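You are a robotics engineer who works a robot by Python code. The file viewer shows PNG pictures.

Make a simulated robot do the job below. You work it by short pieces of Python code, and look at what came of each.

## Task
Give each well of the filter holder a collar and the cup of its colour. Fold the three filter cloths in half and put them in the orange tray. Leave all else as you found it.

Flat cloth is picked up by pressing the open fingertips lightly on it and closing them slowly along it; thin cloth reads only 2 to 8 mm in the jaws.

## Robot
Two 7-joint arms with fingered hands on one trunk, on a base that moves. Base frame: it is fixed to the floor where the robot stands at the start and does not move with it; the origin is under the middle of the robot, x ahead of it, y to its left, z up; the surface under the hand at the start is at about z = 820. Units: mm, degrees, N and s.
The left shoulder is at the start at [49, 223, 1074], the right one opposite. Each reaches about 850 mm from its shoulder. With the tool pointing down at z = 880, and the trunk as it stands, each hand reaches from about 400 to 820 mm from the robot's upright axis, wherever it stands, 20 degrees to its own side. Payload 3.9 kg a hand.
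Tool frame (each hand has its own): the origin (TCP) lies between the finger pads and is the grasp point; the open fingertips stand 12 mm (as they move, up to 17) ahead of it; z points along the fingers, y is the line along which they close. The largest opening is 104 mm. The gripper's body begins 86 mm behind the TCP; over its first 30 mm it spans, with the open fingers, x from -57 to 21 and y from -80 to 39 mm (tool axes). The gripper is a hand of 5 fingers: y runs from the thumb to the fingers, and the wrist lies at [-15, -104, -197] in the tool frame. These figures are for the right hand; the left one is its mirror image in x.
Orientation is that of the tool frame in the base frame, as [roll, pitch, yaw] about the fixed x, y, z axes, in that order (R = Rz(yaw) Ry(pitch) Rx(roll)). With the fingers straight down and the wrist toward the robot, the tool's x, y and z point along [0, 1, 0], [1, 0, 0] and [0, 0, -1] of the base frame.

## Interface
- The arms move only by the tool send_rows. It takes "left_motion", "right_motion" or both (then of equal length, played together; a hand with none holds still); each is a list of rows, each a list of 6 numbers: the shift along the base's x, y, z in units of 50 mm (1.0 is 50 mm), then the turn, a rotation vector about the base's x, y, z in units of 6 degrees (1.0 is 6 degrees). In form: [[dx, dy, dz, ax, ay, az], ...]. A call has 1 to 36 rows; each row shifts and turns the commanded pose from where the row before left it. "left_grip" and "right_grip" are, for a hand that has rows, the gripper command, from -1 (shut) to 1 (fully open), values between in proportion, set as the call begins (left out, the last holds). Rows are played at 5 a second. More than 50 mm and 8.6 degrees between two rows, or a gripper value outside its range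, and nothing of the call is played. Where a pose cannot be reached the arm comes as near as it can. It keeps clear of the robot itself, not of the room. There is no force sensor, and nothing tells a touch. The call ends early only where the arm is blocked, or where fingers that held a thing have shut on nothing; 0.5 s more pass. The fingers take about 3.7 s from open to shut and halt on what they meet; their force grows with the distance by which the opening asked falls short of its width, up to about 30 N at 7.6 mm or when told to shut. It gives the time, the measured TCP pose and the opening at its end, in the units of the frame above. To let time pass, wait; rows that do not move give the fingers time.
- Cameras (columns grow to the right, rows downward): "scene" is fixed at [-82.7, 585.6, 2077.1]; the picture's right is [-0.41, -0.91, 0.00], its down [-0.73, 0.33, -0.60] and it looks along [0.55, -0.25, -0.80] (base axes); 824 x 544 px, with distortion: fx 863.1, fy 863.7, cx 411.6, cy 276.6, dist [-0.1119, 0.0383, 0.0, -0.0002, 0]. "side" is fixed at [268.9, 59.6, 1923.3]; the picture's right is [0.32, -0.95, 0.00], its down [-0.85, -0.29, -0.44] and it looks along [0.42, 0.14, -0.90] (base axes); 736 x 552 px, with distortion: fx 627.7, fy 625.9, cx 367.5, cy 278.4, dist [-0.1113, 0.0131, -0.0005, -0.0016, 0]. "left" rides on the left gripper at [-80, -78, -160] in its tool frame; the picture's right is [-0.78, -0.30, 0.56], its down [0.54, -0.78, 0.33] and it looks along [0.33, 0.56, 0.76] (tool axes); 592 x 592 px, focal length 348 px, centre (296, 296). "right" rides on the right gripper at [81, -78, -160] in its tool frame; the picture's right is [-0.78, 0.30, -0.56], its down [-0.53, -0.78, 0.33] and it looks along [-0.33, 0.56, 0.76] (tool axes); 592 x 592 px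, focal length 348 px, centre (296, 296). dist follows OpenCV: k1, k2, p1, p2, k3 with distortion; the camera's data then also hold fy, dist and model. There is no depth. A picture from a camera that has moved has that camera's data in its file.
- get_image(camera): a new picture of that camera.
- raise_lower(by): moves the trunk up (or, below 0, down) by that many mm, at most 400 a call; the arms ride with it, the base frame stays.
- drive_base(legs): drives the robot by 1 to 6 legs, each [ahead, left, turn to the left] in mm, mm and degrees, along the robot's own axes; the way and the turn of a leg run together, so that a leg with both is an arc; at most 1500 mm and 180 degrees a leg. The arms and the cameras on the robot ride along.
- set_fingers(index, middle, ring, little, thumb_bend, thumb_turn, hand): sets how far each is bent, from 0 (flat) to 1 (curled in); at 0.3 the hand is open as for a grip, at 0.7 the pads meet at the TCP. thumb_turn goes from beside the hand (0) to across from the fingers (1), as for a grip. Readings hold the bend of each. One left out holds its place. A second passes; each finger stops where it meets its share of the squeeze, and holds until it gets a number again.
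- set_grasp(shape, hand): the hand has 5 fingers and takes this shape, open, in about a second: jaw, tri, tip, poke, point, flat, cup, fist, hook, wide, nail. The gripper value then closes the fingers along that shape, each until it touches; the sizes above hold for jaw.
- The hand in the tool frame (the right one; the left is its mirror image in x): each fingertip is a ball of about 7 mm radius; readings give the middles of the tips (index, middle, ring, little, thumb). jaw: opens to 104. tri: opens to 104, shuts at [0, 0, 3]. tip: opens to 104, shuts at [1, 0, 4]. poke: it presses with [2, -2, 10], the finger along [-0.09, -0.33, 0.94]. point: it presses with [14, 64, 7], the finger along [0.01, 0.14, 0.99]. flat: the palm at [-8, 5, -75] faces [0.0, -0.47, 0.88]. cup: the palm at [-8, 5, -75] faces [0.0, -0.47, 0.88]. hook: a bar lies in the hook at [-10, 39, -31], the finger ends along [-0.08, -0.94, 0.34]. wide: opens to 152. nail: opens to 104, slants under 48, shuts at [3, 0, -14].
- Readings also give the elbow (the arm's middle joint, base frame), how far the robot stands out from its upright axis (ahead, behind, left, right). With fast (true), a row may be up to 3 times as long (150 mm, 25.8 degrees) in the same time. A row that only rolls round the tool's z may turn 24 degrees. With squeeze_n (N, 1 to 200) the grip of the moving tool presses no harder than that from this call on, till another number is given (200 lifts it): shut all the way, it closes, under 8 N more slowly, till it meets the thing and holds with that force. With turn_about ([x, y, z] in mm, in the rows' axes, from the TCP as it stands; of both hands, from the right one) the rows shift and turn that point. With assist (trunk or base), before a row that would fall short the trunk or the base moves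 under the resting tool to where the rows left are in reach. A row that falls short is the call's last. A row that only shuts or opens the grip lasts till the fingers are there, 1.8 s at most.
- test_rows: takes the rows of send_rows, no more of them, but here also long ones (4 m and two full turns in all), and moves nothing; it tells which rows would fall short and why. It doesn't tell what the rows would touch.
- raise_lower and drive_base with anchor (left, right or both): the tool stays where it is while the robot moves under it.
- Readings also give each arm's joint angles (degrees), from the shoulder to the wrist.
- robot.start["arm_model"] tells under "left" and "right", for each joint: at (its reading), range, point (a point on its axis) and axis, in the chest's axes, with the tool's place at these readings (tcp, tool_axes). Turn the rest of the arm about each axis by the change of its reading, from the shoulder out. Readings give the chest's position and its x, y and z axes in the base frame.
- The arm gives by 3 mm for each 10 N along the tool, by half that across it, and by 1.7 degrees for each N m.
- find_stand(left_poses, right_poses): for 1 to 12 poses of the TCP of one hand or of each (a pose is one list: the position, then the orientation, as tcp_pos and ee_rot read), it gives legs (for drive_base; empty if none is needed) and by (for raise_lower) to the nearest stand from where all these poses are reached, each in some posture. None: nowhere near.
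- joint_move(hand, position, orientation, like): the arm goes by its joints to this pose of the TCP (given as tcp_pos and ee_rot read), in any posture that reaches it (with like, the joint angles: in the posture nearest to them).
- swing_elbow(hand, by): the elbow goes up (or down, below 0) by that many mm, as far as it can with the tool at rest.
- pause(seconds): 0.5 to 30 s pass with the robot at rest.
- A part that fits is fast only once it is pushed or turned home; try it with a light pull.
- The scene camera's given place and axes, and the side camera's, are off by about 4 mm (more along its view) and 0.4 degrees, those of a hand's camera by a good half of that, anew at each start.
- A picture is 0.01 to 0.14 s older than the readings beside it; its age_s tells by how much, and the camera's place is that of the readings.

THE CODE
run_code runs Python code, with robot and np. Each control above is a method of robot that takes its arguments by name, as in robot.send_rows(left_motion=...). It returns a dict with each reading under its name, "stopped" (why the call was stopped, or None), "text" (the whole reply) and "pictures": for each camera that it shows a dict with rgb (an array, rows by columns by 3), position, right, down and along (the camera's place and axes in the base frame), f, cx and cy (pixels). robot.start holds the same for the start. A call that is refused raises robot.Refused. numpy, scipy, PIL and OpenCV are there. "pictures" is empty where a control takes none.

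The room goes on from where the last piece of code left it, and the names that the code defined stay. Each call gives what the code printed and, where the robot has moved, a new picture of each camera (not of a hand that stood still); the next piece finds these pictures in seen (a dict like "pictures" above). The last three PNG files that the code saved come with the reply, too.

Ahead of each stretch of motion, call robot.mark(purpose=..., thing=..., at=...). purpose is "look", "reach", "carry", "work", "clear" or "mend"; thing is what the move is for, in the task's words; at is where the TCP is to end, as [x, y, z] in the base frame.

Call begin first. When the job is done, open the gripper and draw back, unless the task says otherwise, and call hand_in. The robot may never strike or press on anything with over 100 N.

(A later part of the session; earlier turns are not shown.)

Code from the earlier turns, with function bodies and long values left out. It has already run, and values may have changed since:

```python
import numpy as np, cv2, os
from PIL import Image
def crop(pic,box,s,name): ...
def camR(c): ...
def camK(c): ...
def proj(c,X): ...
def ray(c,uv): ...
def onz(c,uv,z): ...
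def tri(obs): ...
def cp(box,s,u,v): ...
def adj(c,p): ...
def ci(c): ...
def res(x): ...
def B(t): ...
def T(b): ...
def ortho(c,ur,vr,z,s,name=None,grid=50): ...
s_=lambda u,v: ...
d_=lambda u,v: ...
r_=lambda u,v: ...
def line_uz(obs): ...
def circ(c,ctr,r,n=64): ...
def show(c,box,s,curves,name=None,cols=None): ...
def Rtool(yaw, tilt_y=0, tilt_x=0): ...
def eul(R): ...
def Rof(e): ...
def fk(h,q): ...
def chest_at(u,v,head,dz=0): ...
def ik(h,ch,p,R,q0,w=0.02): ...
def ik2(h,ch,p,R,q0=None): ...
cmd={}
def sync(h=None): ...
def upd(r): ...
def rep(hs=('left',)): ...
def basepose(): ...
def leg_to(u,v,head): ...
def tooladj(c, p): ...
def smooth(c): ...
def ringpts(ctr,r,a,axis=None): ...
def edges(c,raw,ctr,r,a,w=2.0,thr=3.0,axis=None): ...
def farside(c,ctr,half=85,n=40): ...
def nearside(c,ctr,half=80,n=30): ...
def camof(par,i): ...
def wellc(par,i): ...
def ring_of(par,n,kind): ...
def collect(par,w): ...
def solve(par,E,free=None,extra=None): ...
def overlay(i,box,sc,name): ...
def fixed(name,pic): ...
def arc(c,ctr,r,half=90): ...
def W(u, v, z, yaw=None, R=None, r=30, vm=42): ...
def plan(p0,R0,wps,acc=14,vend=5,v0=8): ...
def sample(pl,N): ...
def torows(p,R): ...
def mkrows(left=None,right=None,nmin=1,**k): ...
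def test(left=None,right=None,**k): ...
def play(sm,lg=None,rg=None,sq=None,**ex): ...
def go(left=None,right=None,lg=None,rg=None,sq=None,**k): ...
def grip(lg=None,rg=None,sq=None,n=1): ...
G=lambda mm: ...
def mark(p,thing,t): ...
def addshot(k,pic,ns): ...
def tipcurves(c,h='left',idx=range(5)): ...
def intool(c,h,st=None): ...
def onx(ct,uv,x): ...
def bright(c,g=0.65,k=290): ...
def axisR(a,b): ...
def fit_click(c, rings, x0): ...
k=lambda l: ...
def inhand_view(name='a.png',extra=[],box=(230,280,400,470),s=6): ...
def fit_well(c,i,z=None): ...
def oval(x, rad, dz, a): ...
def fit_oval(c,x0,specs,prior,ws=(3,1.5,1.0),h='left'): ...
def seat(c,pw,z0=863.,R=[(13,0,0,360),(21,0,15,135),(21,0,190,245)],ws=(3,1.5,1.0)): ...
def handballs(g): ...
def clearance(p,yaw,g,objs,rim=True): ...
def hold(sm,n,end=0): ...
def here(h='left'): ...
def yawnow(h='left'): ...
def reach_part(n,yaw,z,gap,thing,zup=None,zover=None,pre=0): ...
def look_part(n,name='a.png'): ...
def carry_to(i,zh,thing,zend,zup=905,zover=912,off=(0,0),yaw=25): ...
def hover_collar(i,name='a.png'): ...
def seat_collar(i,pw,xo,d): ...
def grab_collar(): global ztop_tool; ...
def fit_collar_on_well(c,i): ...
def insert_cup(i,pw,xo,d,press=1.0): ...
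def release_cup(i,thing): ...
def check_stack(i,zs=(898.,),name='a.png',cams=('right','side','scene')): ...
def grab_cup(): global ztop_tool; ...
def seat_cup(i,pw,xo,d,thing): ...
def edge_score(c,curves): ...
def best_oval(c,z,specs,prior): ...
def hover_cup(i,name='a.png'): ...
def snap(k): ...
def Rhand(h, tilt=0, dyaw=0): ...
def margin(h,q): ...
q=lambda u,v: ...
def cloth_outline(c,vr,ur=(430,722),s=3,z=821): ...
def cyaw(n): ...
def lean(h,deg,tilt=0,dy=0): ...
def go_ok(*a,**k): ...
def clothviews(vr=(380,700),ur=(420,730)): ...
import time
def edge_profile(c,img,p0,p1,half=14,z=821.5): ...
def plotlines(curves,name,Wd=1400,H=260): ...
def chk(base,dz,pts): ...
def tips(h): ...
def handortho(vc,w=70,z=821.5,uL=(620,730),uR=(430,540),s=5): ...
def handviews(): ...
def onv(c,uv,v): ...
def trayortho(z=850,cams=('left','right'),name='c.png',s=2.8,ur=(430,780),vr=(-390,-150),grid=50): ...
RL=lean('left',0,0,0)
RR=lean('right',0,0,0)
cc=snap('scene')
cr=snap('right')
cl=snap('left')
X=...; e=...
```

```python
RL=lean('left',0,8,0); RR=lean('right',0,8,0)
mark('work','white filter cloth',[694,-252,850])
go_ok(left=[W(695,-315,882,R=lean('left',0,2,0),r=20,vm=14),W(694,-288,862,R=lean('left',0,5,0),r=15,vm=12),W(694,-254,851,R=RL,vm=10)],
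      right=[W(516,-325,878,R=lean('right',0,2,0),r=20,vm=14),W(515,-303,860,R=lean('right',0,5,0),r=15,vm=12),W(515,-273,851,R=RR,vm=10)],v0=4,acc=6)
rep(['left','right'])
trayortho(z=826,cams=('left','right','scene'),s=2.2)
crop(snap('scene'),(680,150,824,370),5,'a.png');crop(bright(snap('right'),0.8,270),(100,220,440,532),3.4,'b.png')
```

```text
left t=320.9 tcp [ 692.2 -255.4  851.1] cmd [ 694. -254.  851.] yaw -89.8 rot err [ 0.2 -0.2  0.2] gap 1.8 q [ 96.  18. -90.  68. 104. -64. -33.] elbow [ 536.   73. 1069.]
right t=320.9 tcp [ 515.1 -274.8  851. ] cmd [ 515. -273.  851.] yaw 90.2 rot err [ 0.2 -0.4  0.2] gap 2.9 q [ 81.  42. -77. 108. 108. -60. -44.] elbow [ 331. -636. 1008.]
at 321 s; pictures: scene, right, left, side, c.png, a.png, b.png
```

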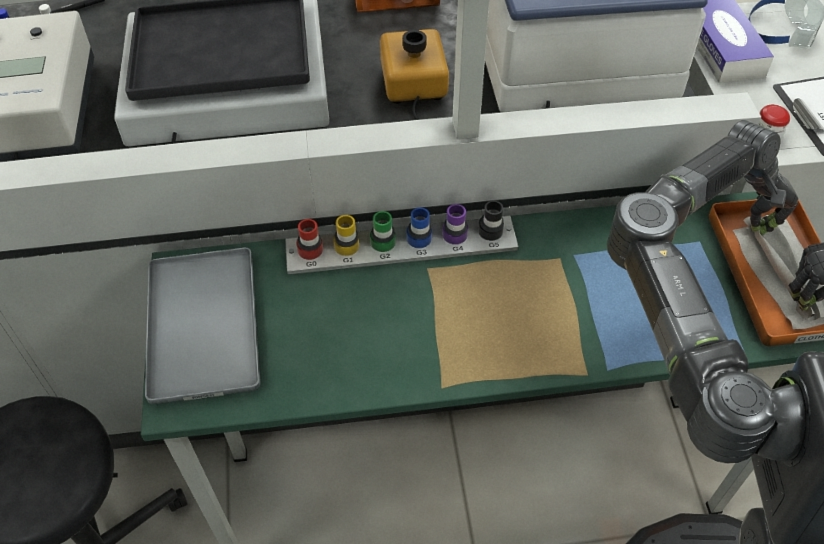

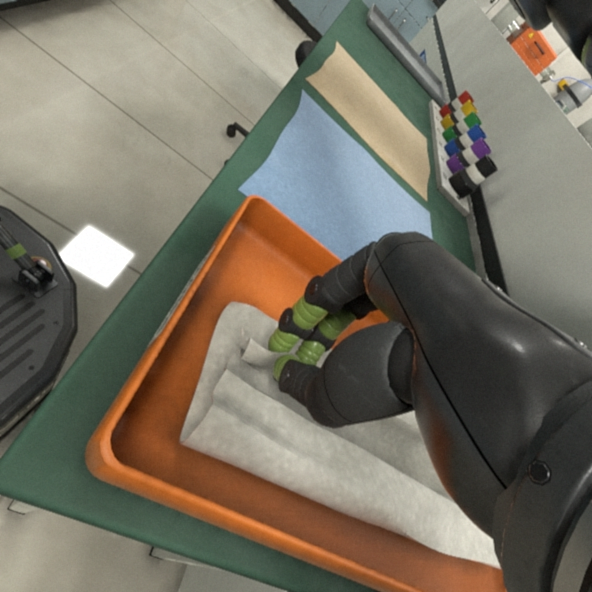

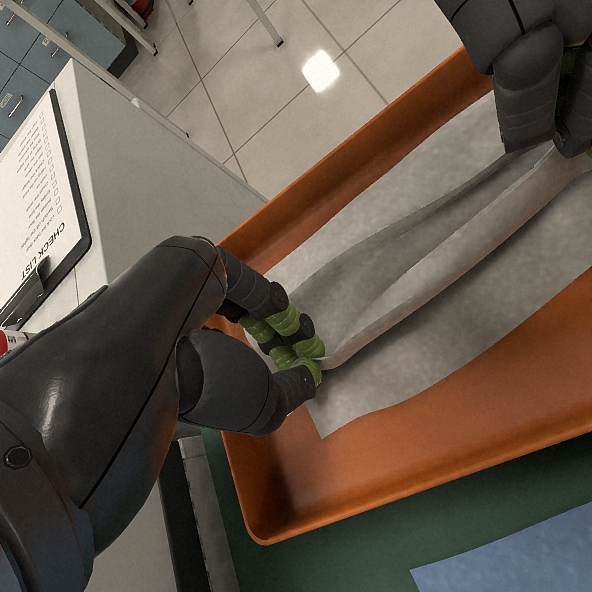

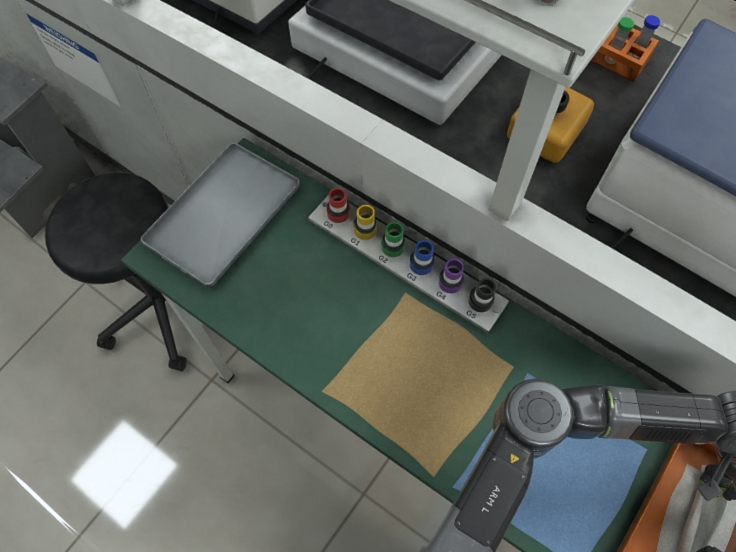

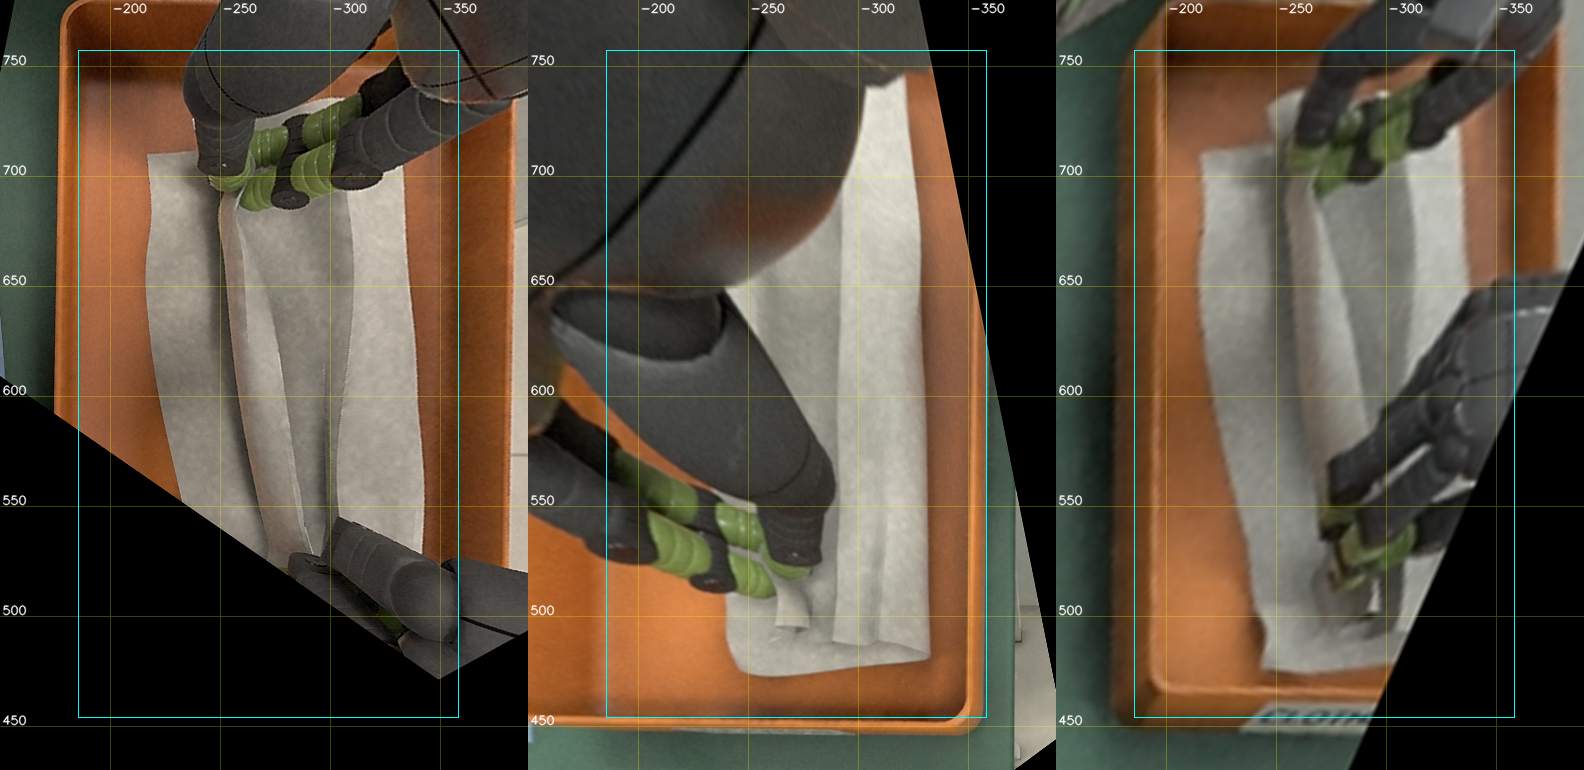

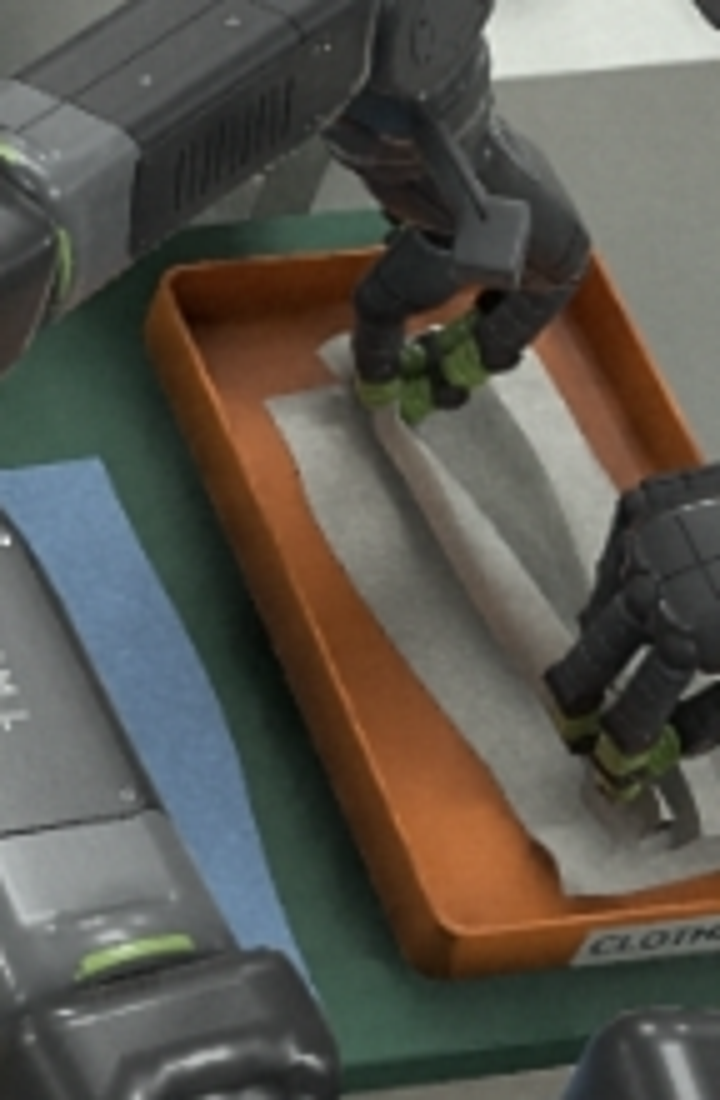

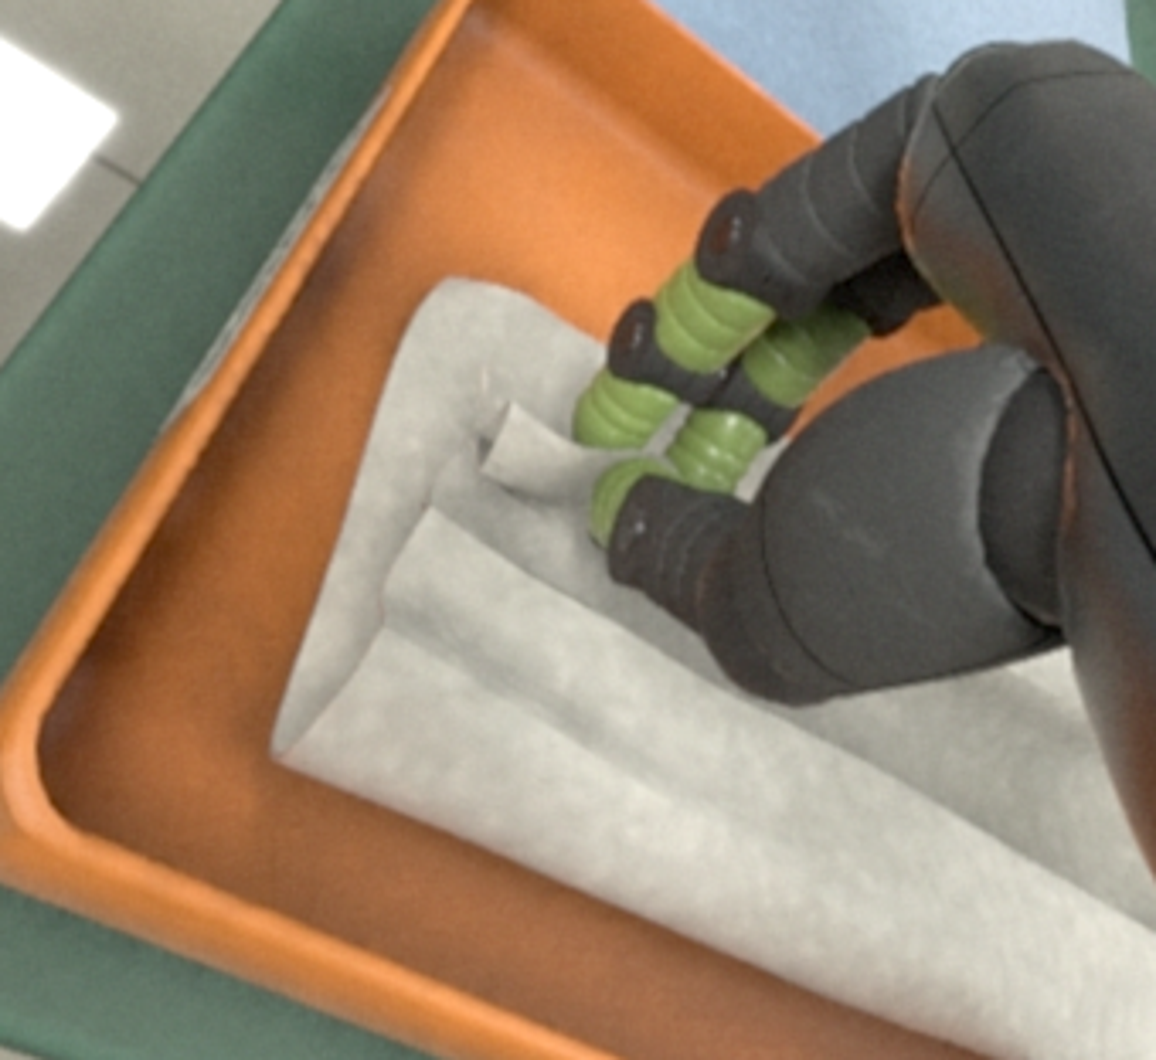

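```python
mark('work','white filter cloth',[692,-235,843])
go_ok(left=[W(692,-234,844,R=RL,vm=6)],right=[W(513,-252,844,R=RR,vm=6)],v0=4,acc=6)
rep(['left','right'])
trayortho(z=826,cams=('left','right','scene'),s=2.2)
crop(snap('scene'),(680,150,824,370),5,'a.png');crop(bright(snap('right'),0.8,270),(100,220,440,532),3.4,'b.png')
```

```text
left t=322.1 tcp [ 690.5 -235.2  843.8] cmd [ 692. -234.  844.] yaw -89.8 rot err [ 0.2 -0.1  0.2] gap 1.8 q [ 96.  22. -90.  71. 104. -64. -34.] elbow [ 534.   92. 1064.]
right t=322.1 tcp [ 513.7 -253.1  844.4] cmd [ 513. -252.  844.] yaw 90.2 rot err [ 0.2 -0.3  0.2] gap 2.9 q [ 81.  39. -78. 108. 106. -58. -41.] elbow [ 344. -625. 1003.]
at 322 s; pictures: scene, right, left, side, c.png, a.png, b.png
```

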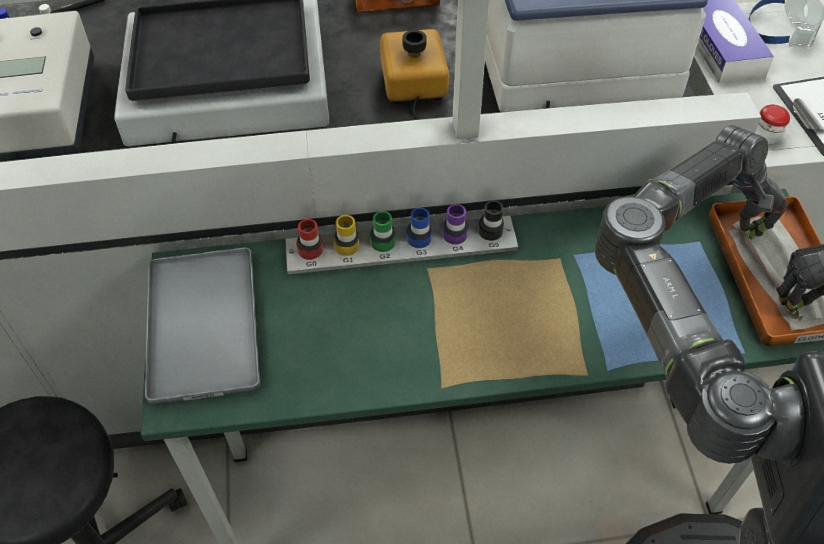

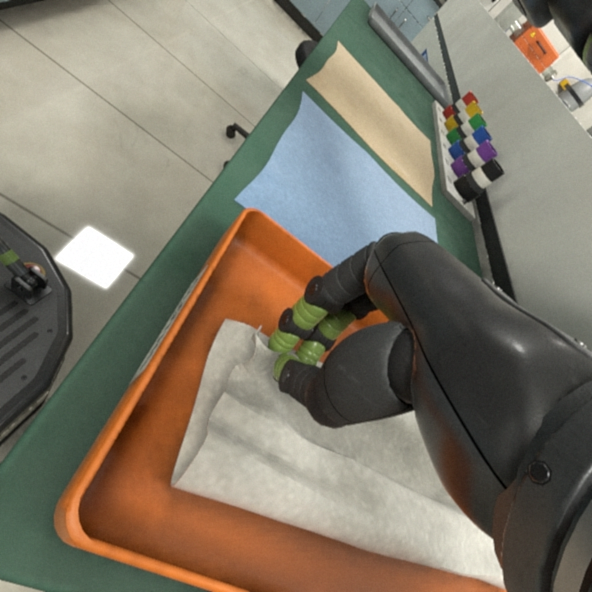

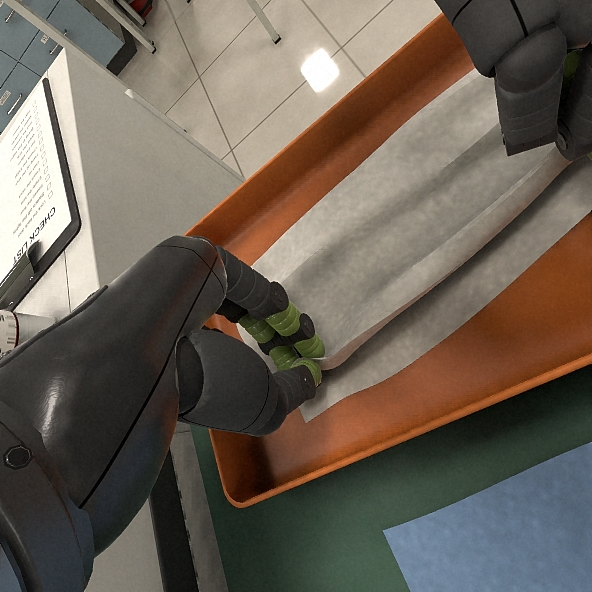

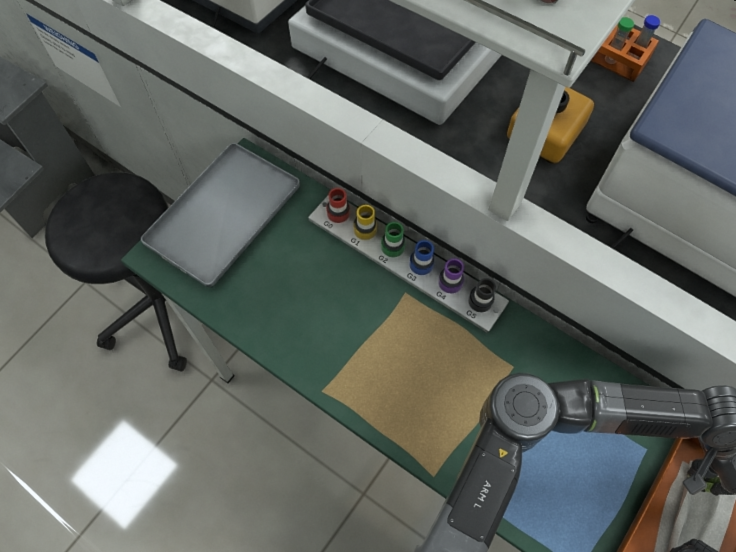

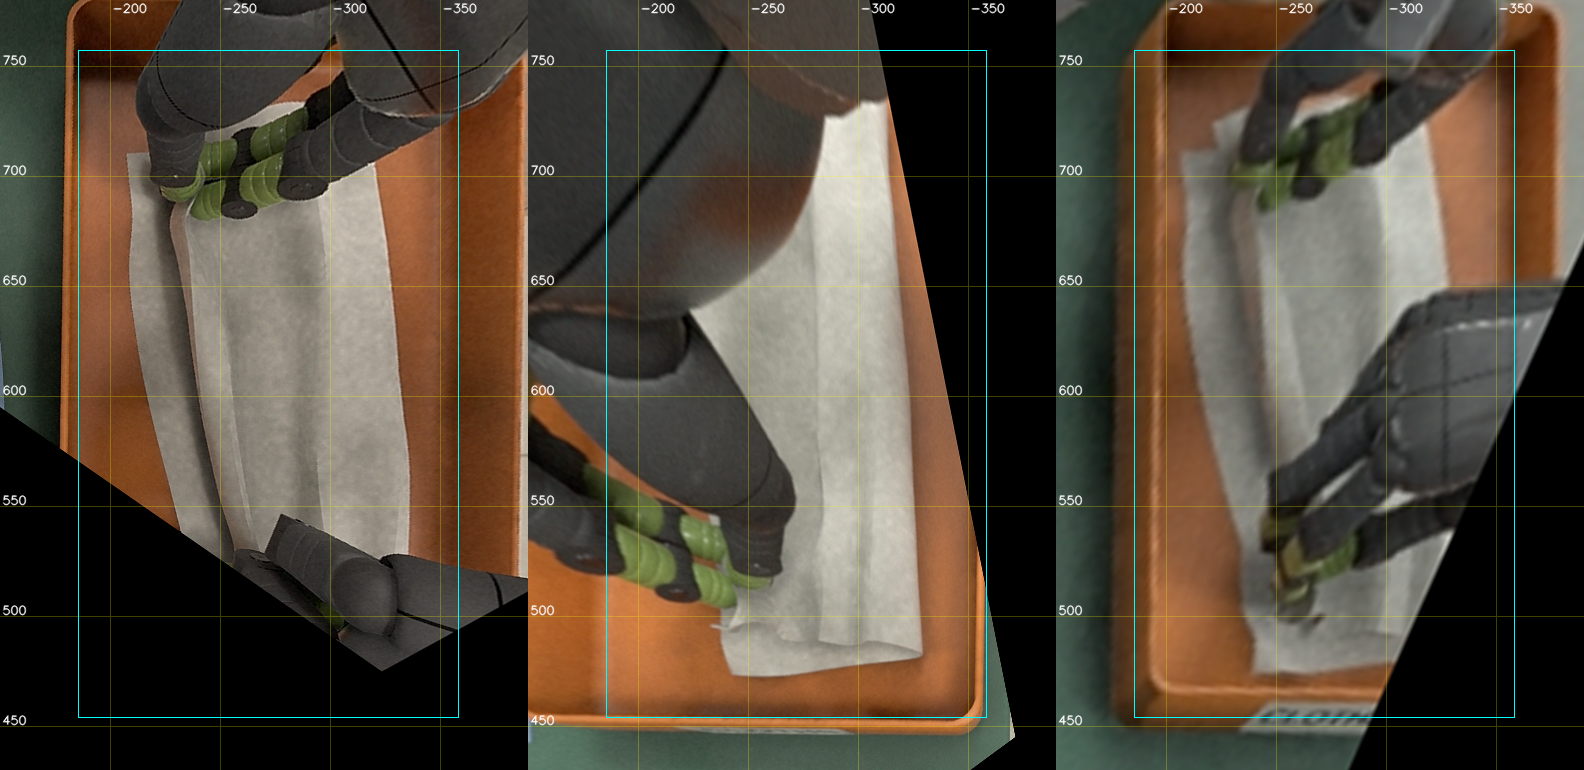

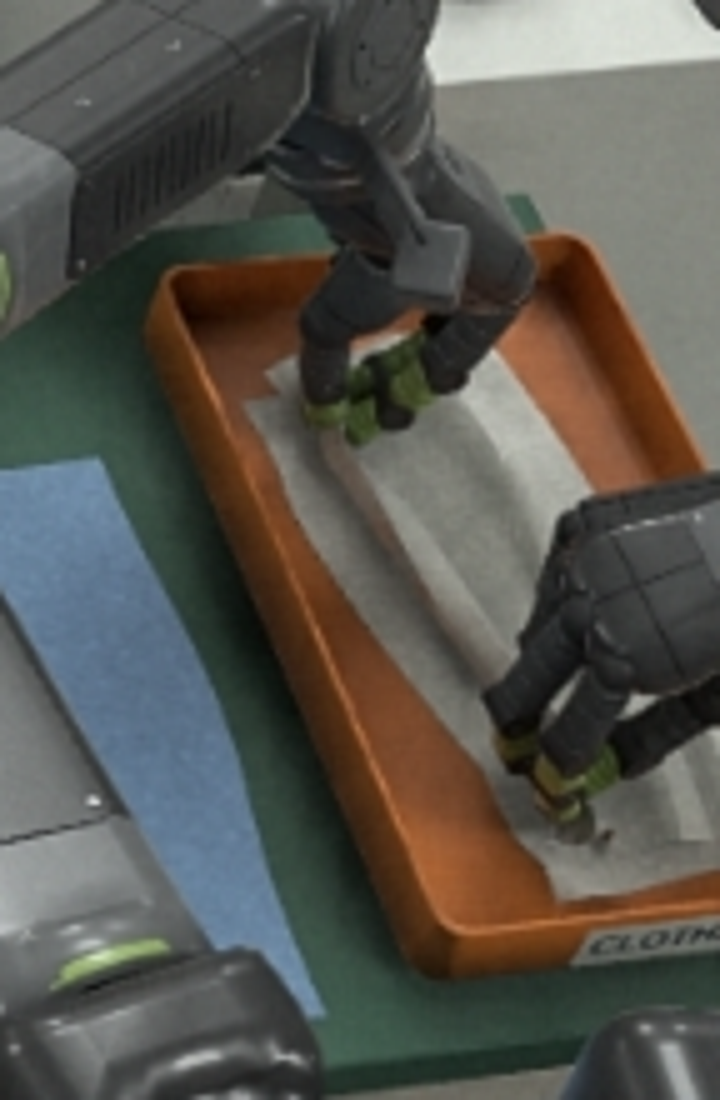

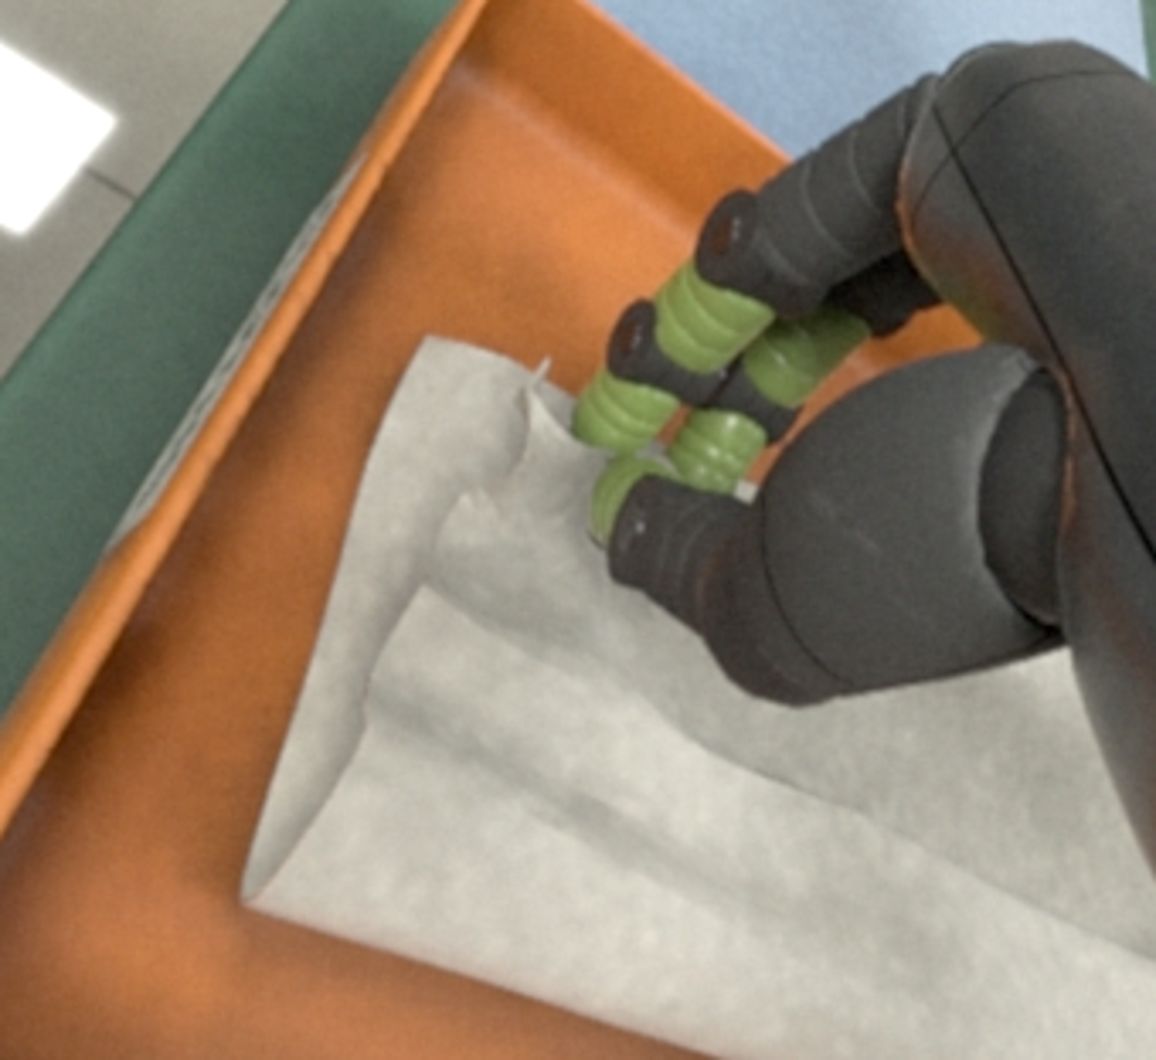

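```python
RL=lean('left',0,0,0); RR=lean('right',0,0,0)
mark('clear','white filter cloth',[690,-232,880])
sm=mkrows(left=[W(692,-235,848,R=cmd['left'][1],r=3,vm=2),W(690,-232,882,R=RL,vm=12)],right=[W(513,-252,848,R=cmd['right'][1],r=3,vm=2),W(511,-245,882,R=RR,vm=12)],v0=2)
try: play(hold(sm,2),G(36),G(36),12)
except RuntimeError: pass
rep(['left','right'])
trayortho(z=826,cams=('left','right','scene'),s=2.2)
crop(snap('scene'),(680,150,824,370),5,'a.png');crop(bright(snap('right'),0.8,270),(100,220,440,532),3.4,'b.png')
```

```text
left t=325.8 tcp [ 688.2 -234.2  881.5] cmd [ 690. -232.  882.] yaw -89.9 rot err [ 0.1 -0.   0.1] gap 35.3 q [ 96.  26. -86.  75. 108. -61. -35.] elbow [ 529.  121. 1068.]
right t=325.8 tcp [ 511.7 -246.7  880.9] cmd [ 511. -245.  882.] yaw 90.1 rot err [ 0.1 -0.   0.1] gap 35.5 q [ 90.  35. -80. 109. 104. -64. -30.] elbow [ 369. -608. 1043.]
at 326 s; pictures: scene, right, left, side, c.png, a.png, b.png
```

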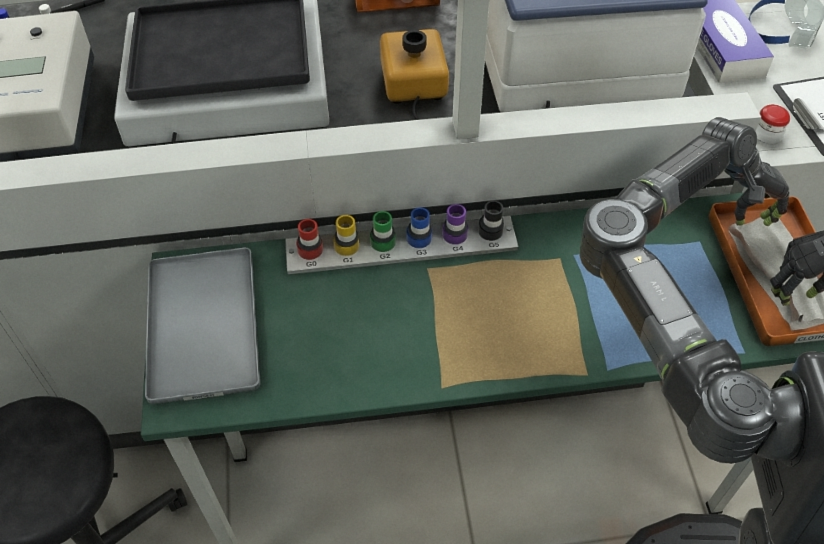

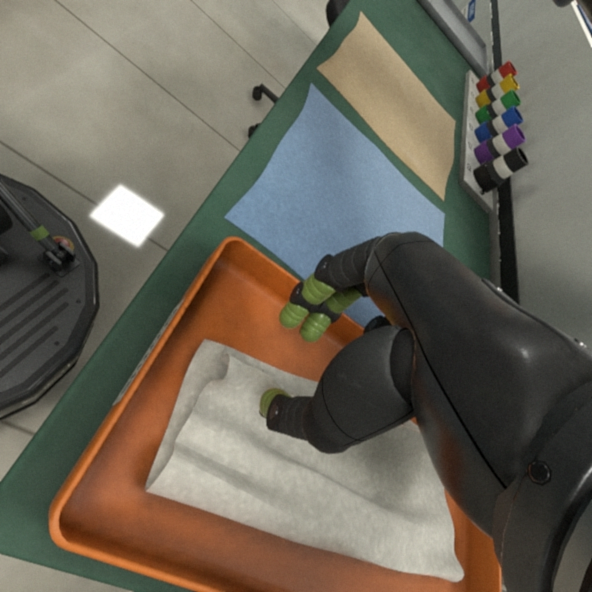

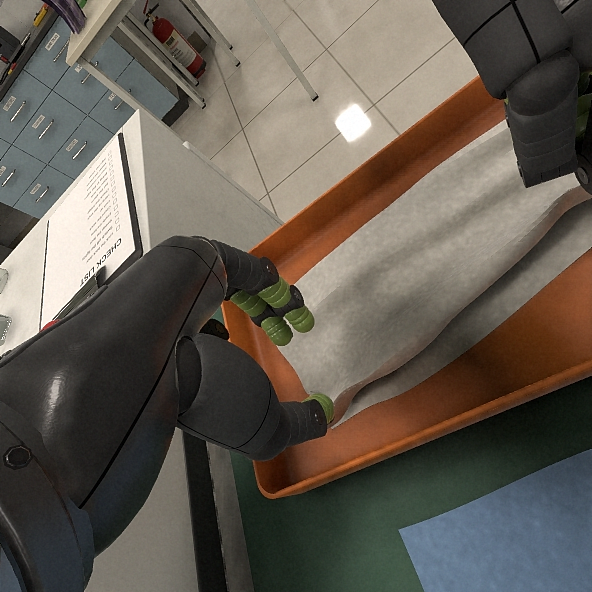

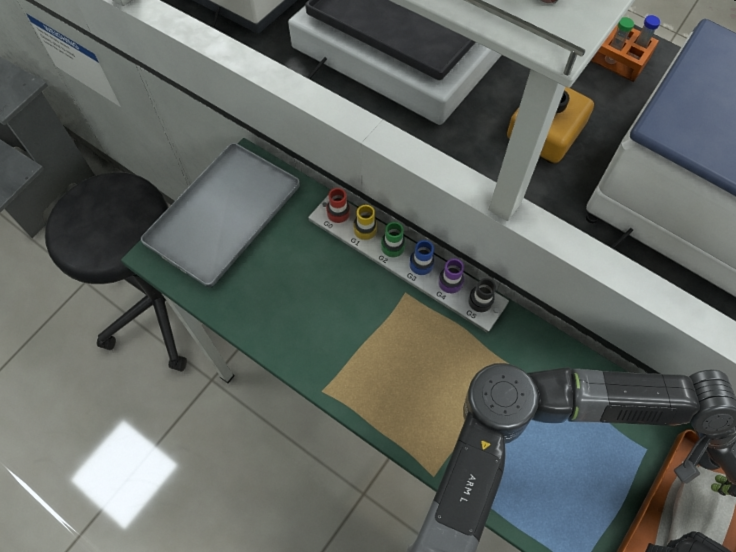

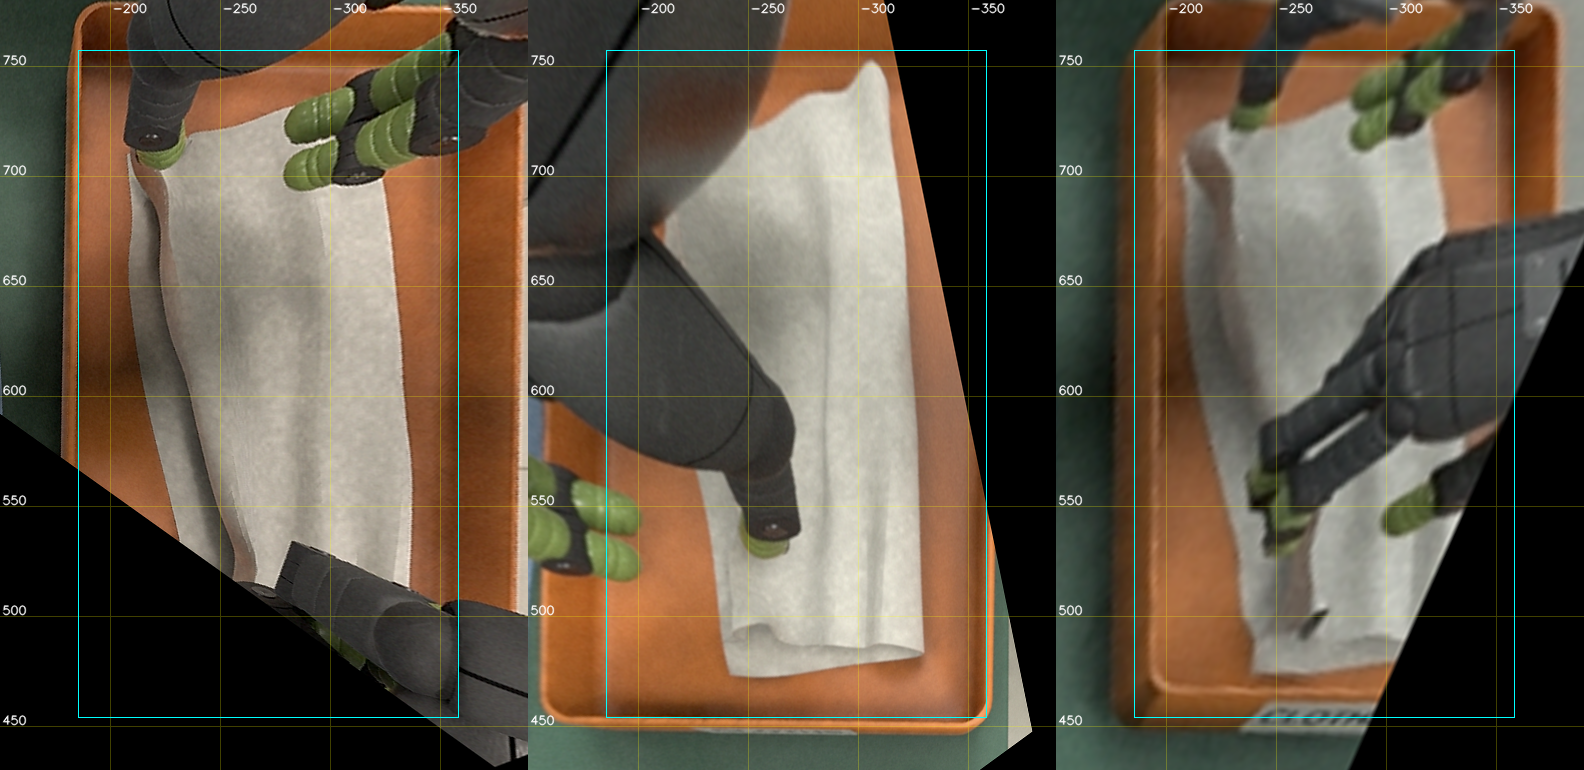

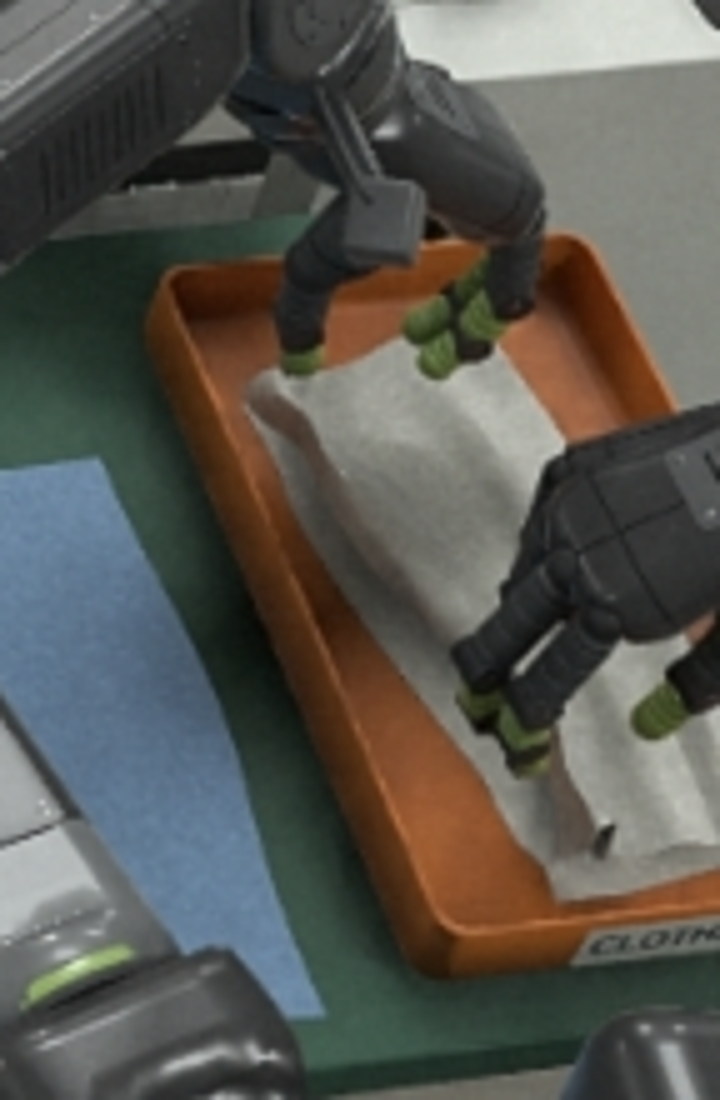

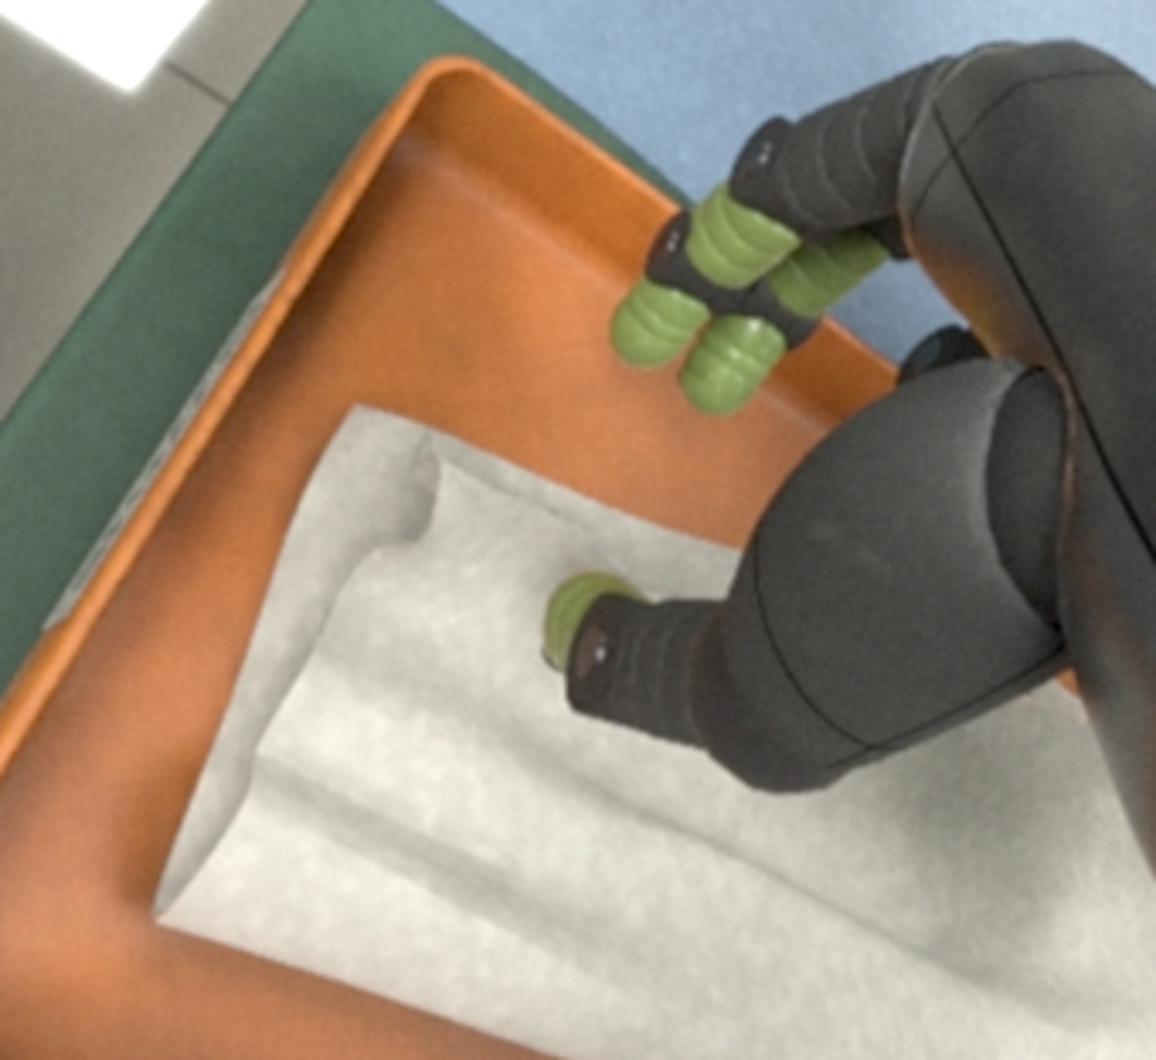

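```python
time.sleep(1)
ims=[ortho(snap(k),(430,730),(-200,130),821.5,2.2) for k in ('scene','side')]
Image.fromarray(np.hstack(ims)).save('a.png')
trayortho(z=826,cams=('left','right','scene'),s=2.2)
```

```text
at 326 s; pictures: a.png, c.png
```

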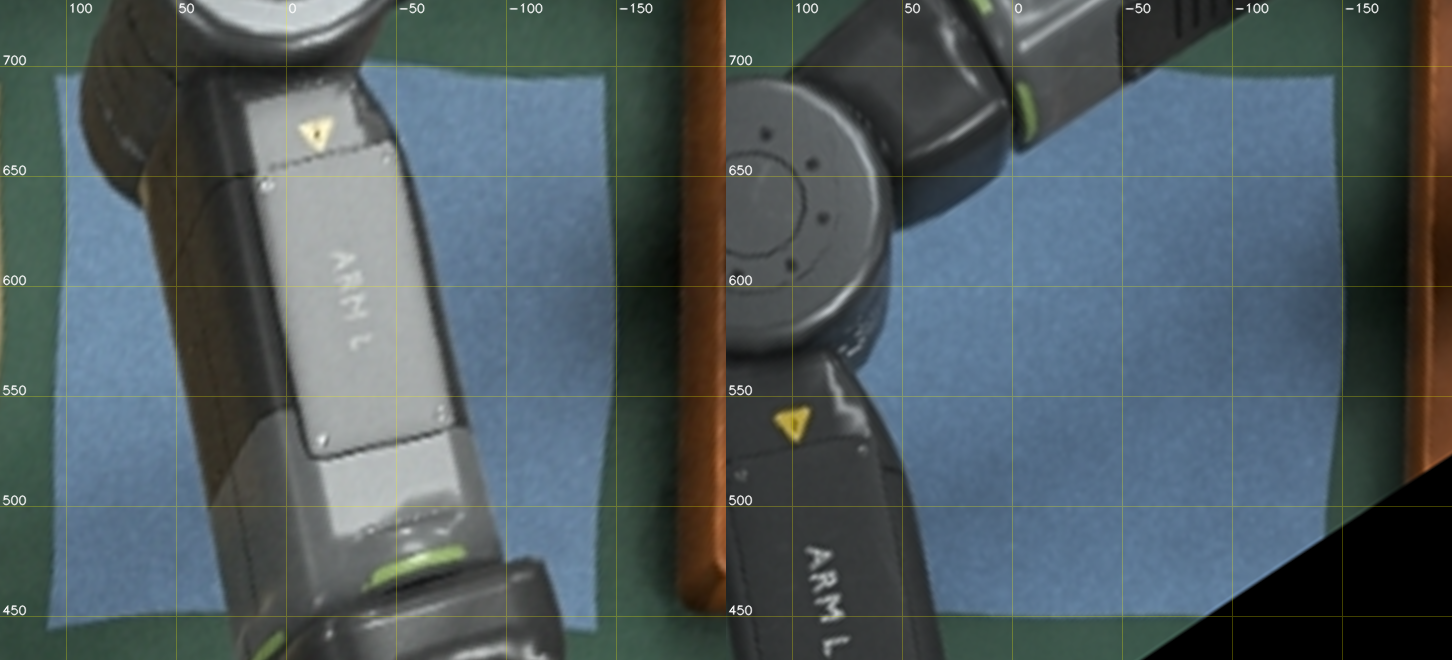

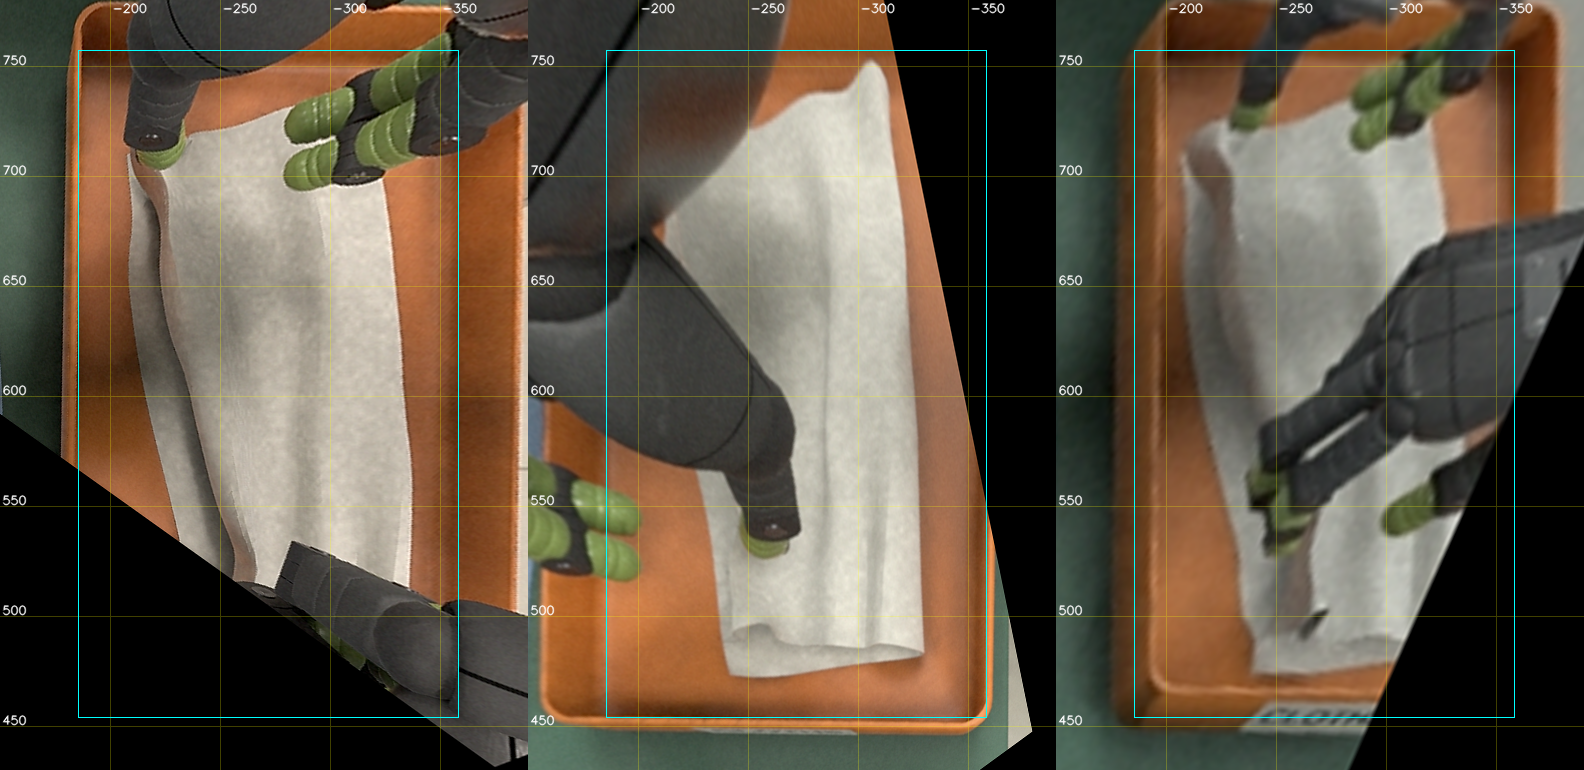

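```python
sync()
RL=lean('left',0.3,0,0); RR=lean('right',3.3,0,-1)
mark('reach','blue filter cloth',[666,-127,830])
go_ok(left=[W(666,-127,880,R=RL,r=30,vm=30),W(666,-127.5,842,R=RL,r=3,vm=16),W(666,-127.5,829.8,R=RL,vm=5)],right=[W(475,-123,880,R=RR,r=30,vm=30),W(475,-123.5,842,R=RR,r=3,vm=16),W(475,-123.5,829.8,R=RR,vm=5)],vend=3)
rep(['left','right']);print(tips('left'),tips('right'))
handortho(-125,uL=(615,725),uR=(425,535))
```

```text
left t=328.1 tcp [ 666.  -126.   832.1] cmd [ 666.  -127.5  829.8] yaw -89.8 rot err [ 0.2 -0.2  0.2] gap 35.4 q [ 89.  44. -86.  89. 107. -59. -42.] elbow [ 491.  215. 1041.]
right t=328.1 tcp [ 474.4 -123.   833.5] cmd [ 475.  -123.5  829.8] yaw 88.6 rot err [-0.1 -0.1 -0.4] gap 36.0 q [ 86.  19. -87. 111.  86. -53. -10.] elbow [ 414. -534. 1015.]
[[ 657.5 -150.2  827.9]
 [ 675.1 -151.   829. ]
 [ 665.4 -100.1  829.2]] [[ 466.3  -97.   831.1]
 [ 483.3  -97.9  830.8]
 [ 474.1 -148.8  829.4]]
at 328 s; pictures: scene, right, left, side, c.png
```

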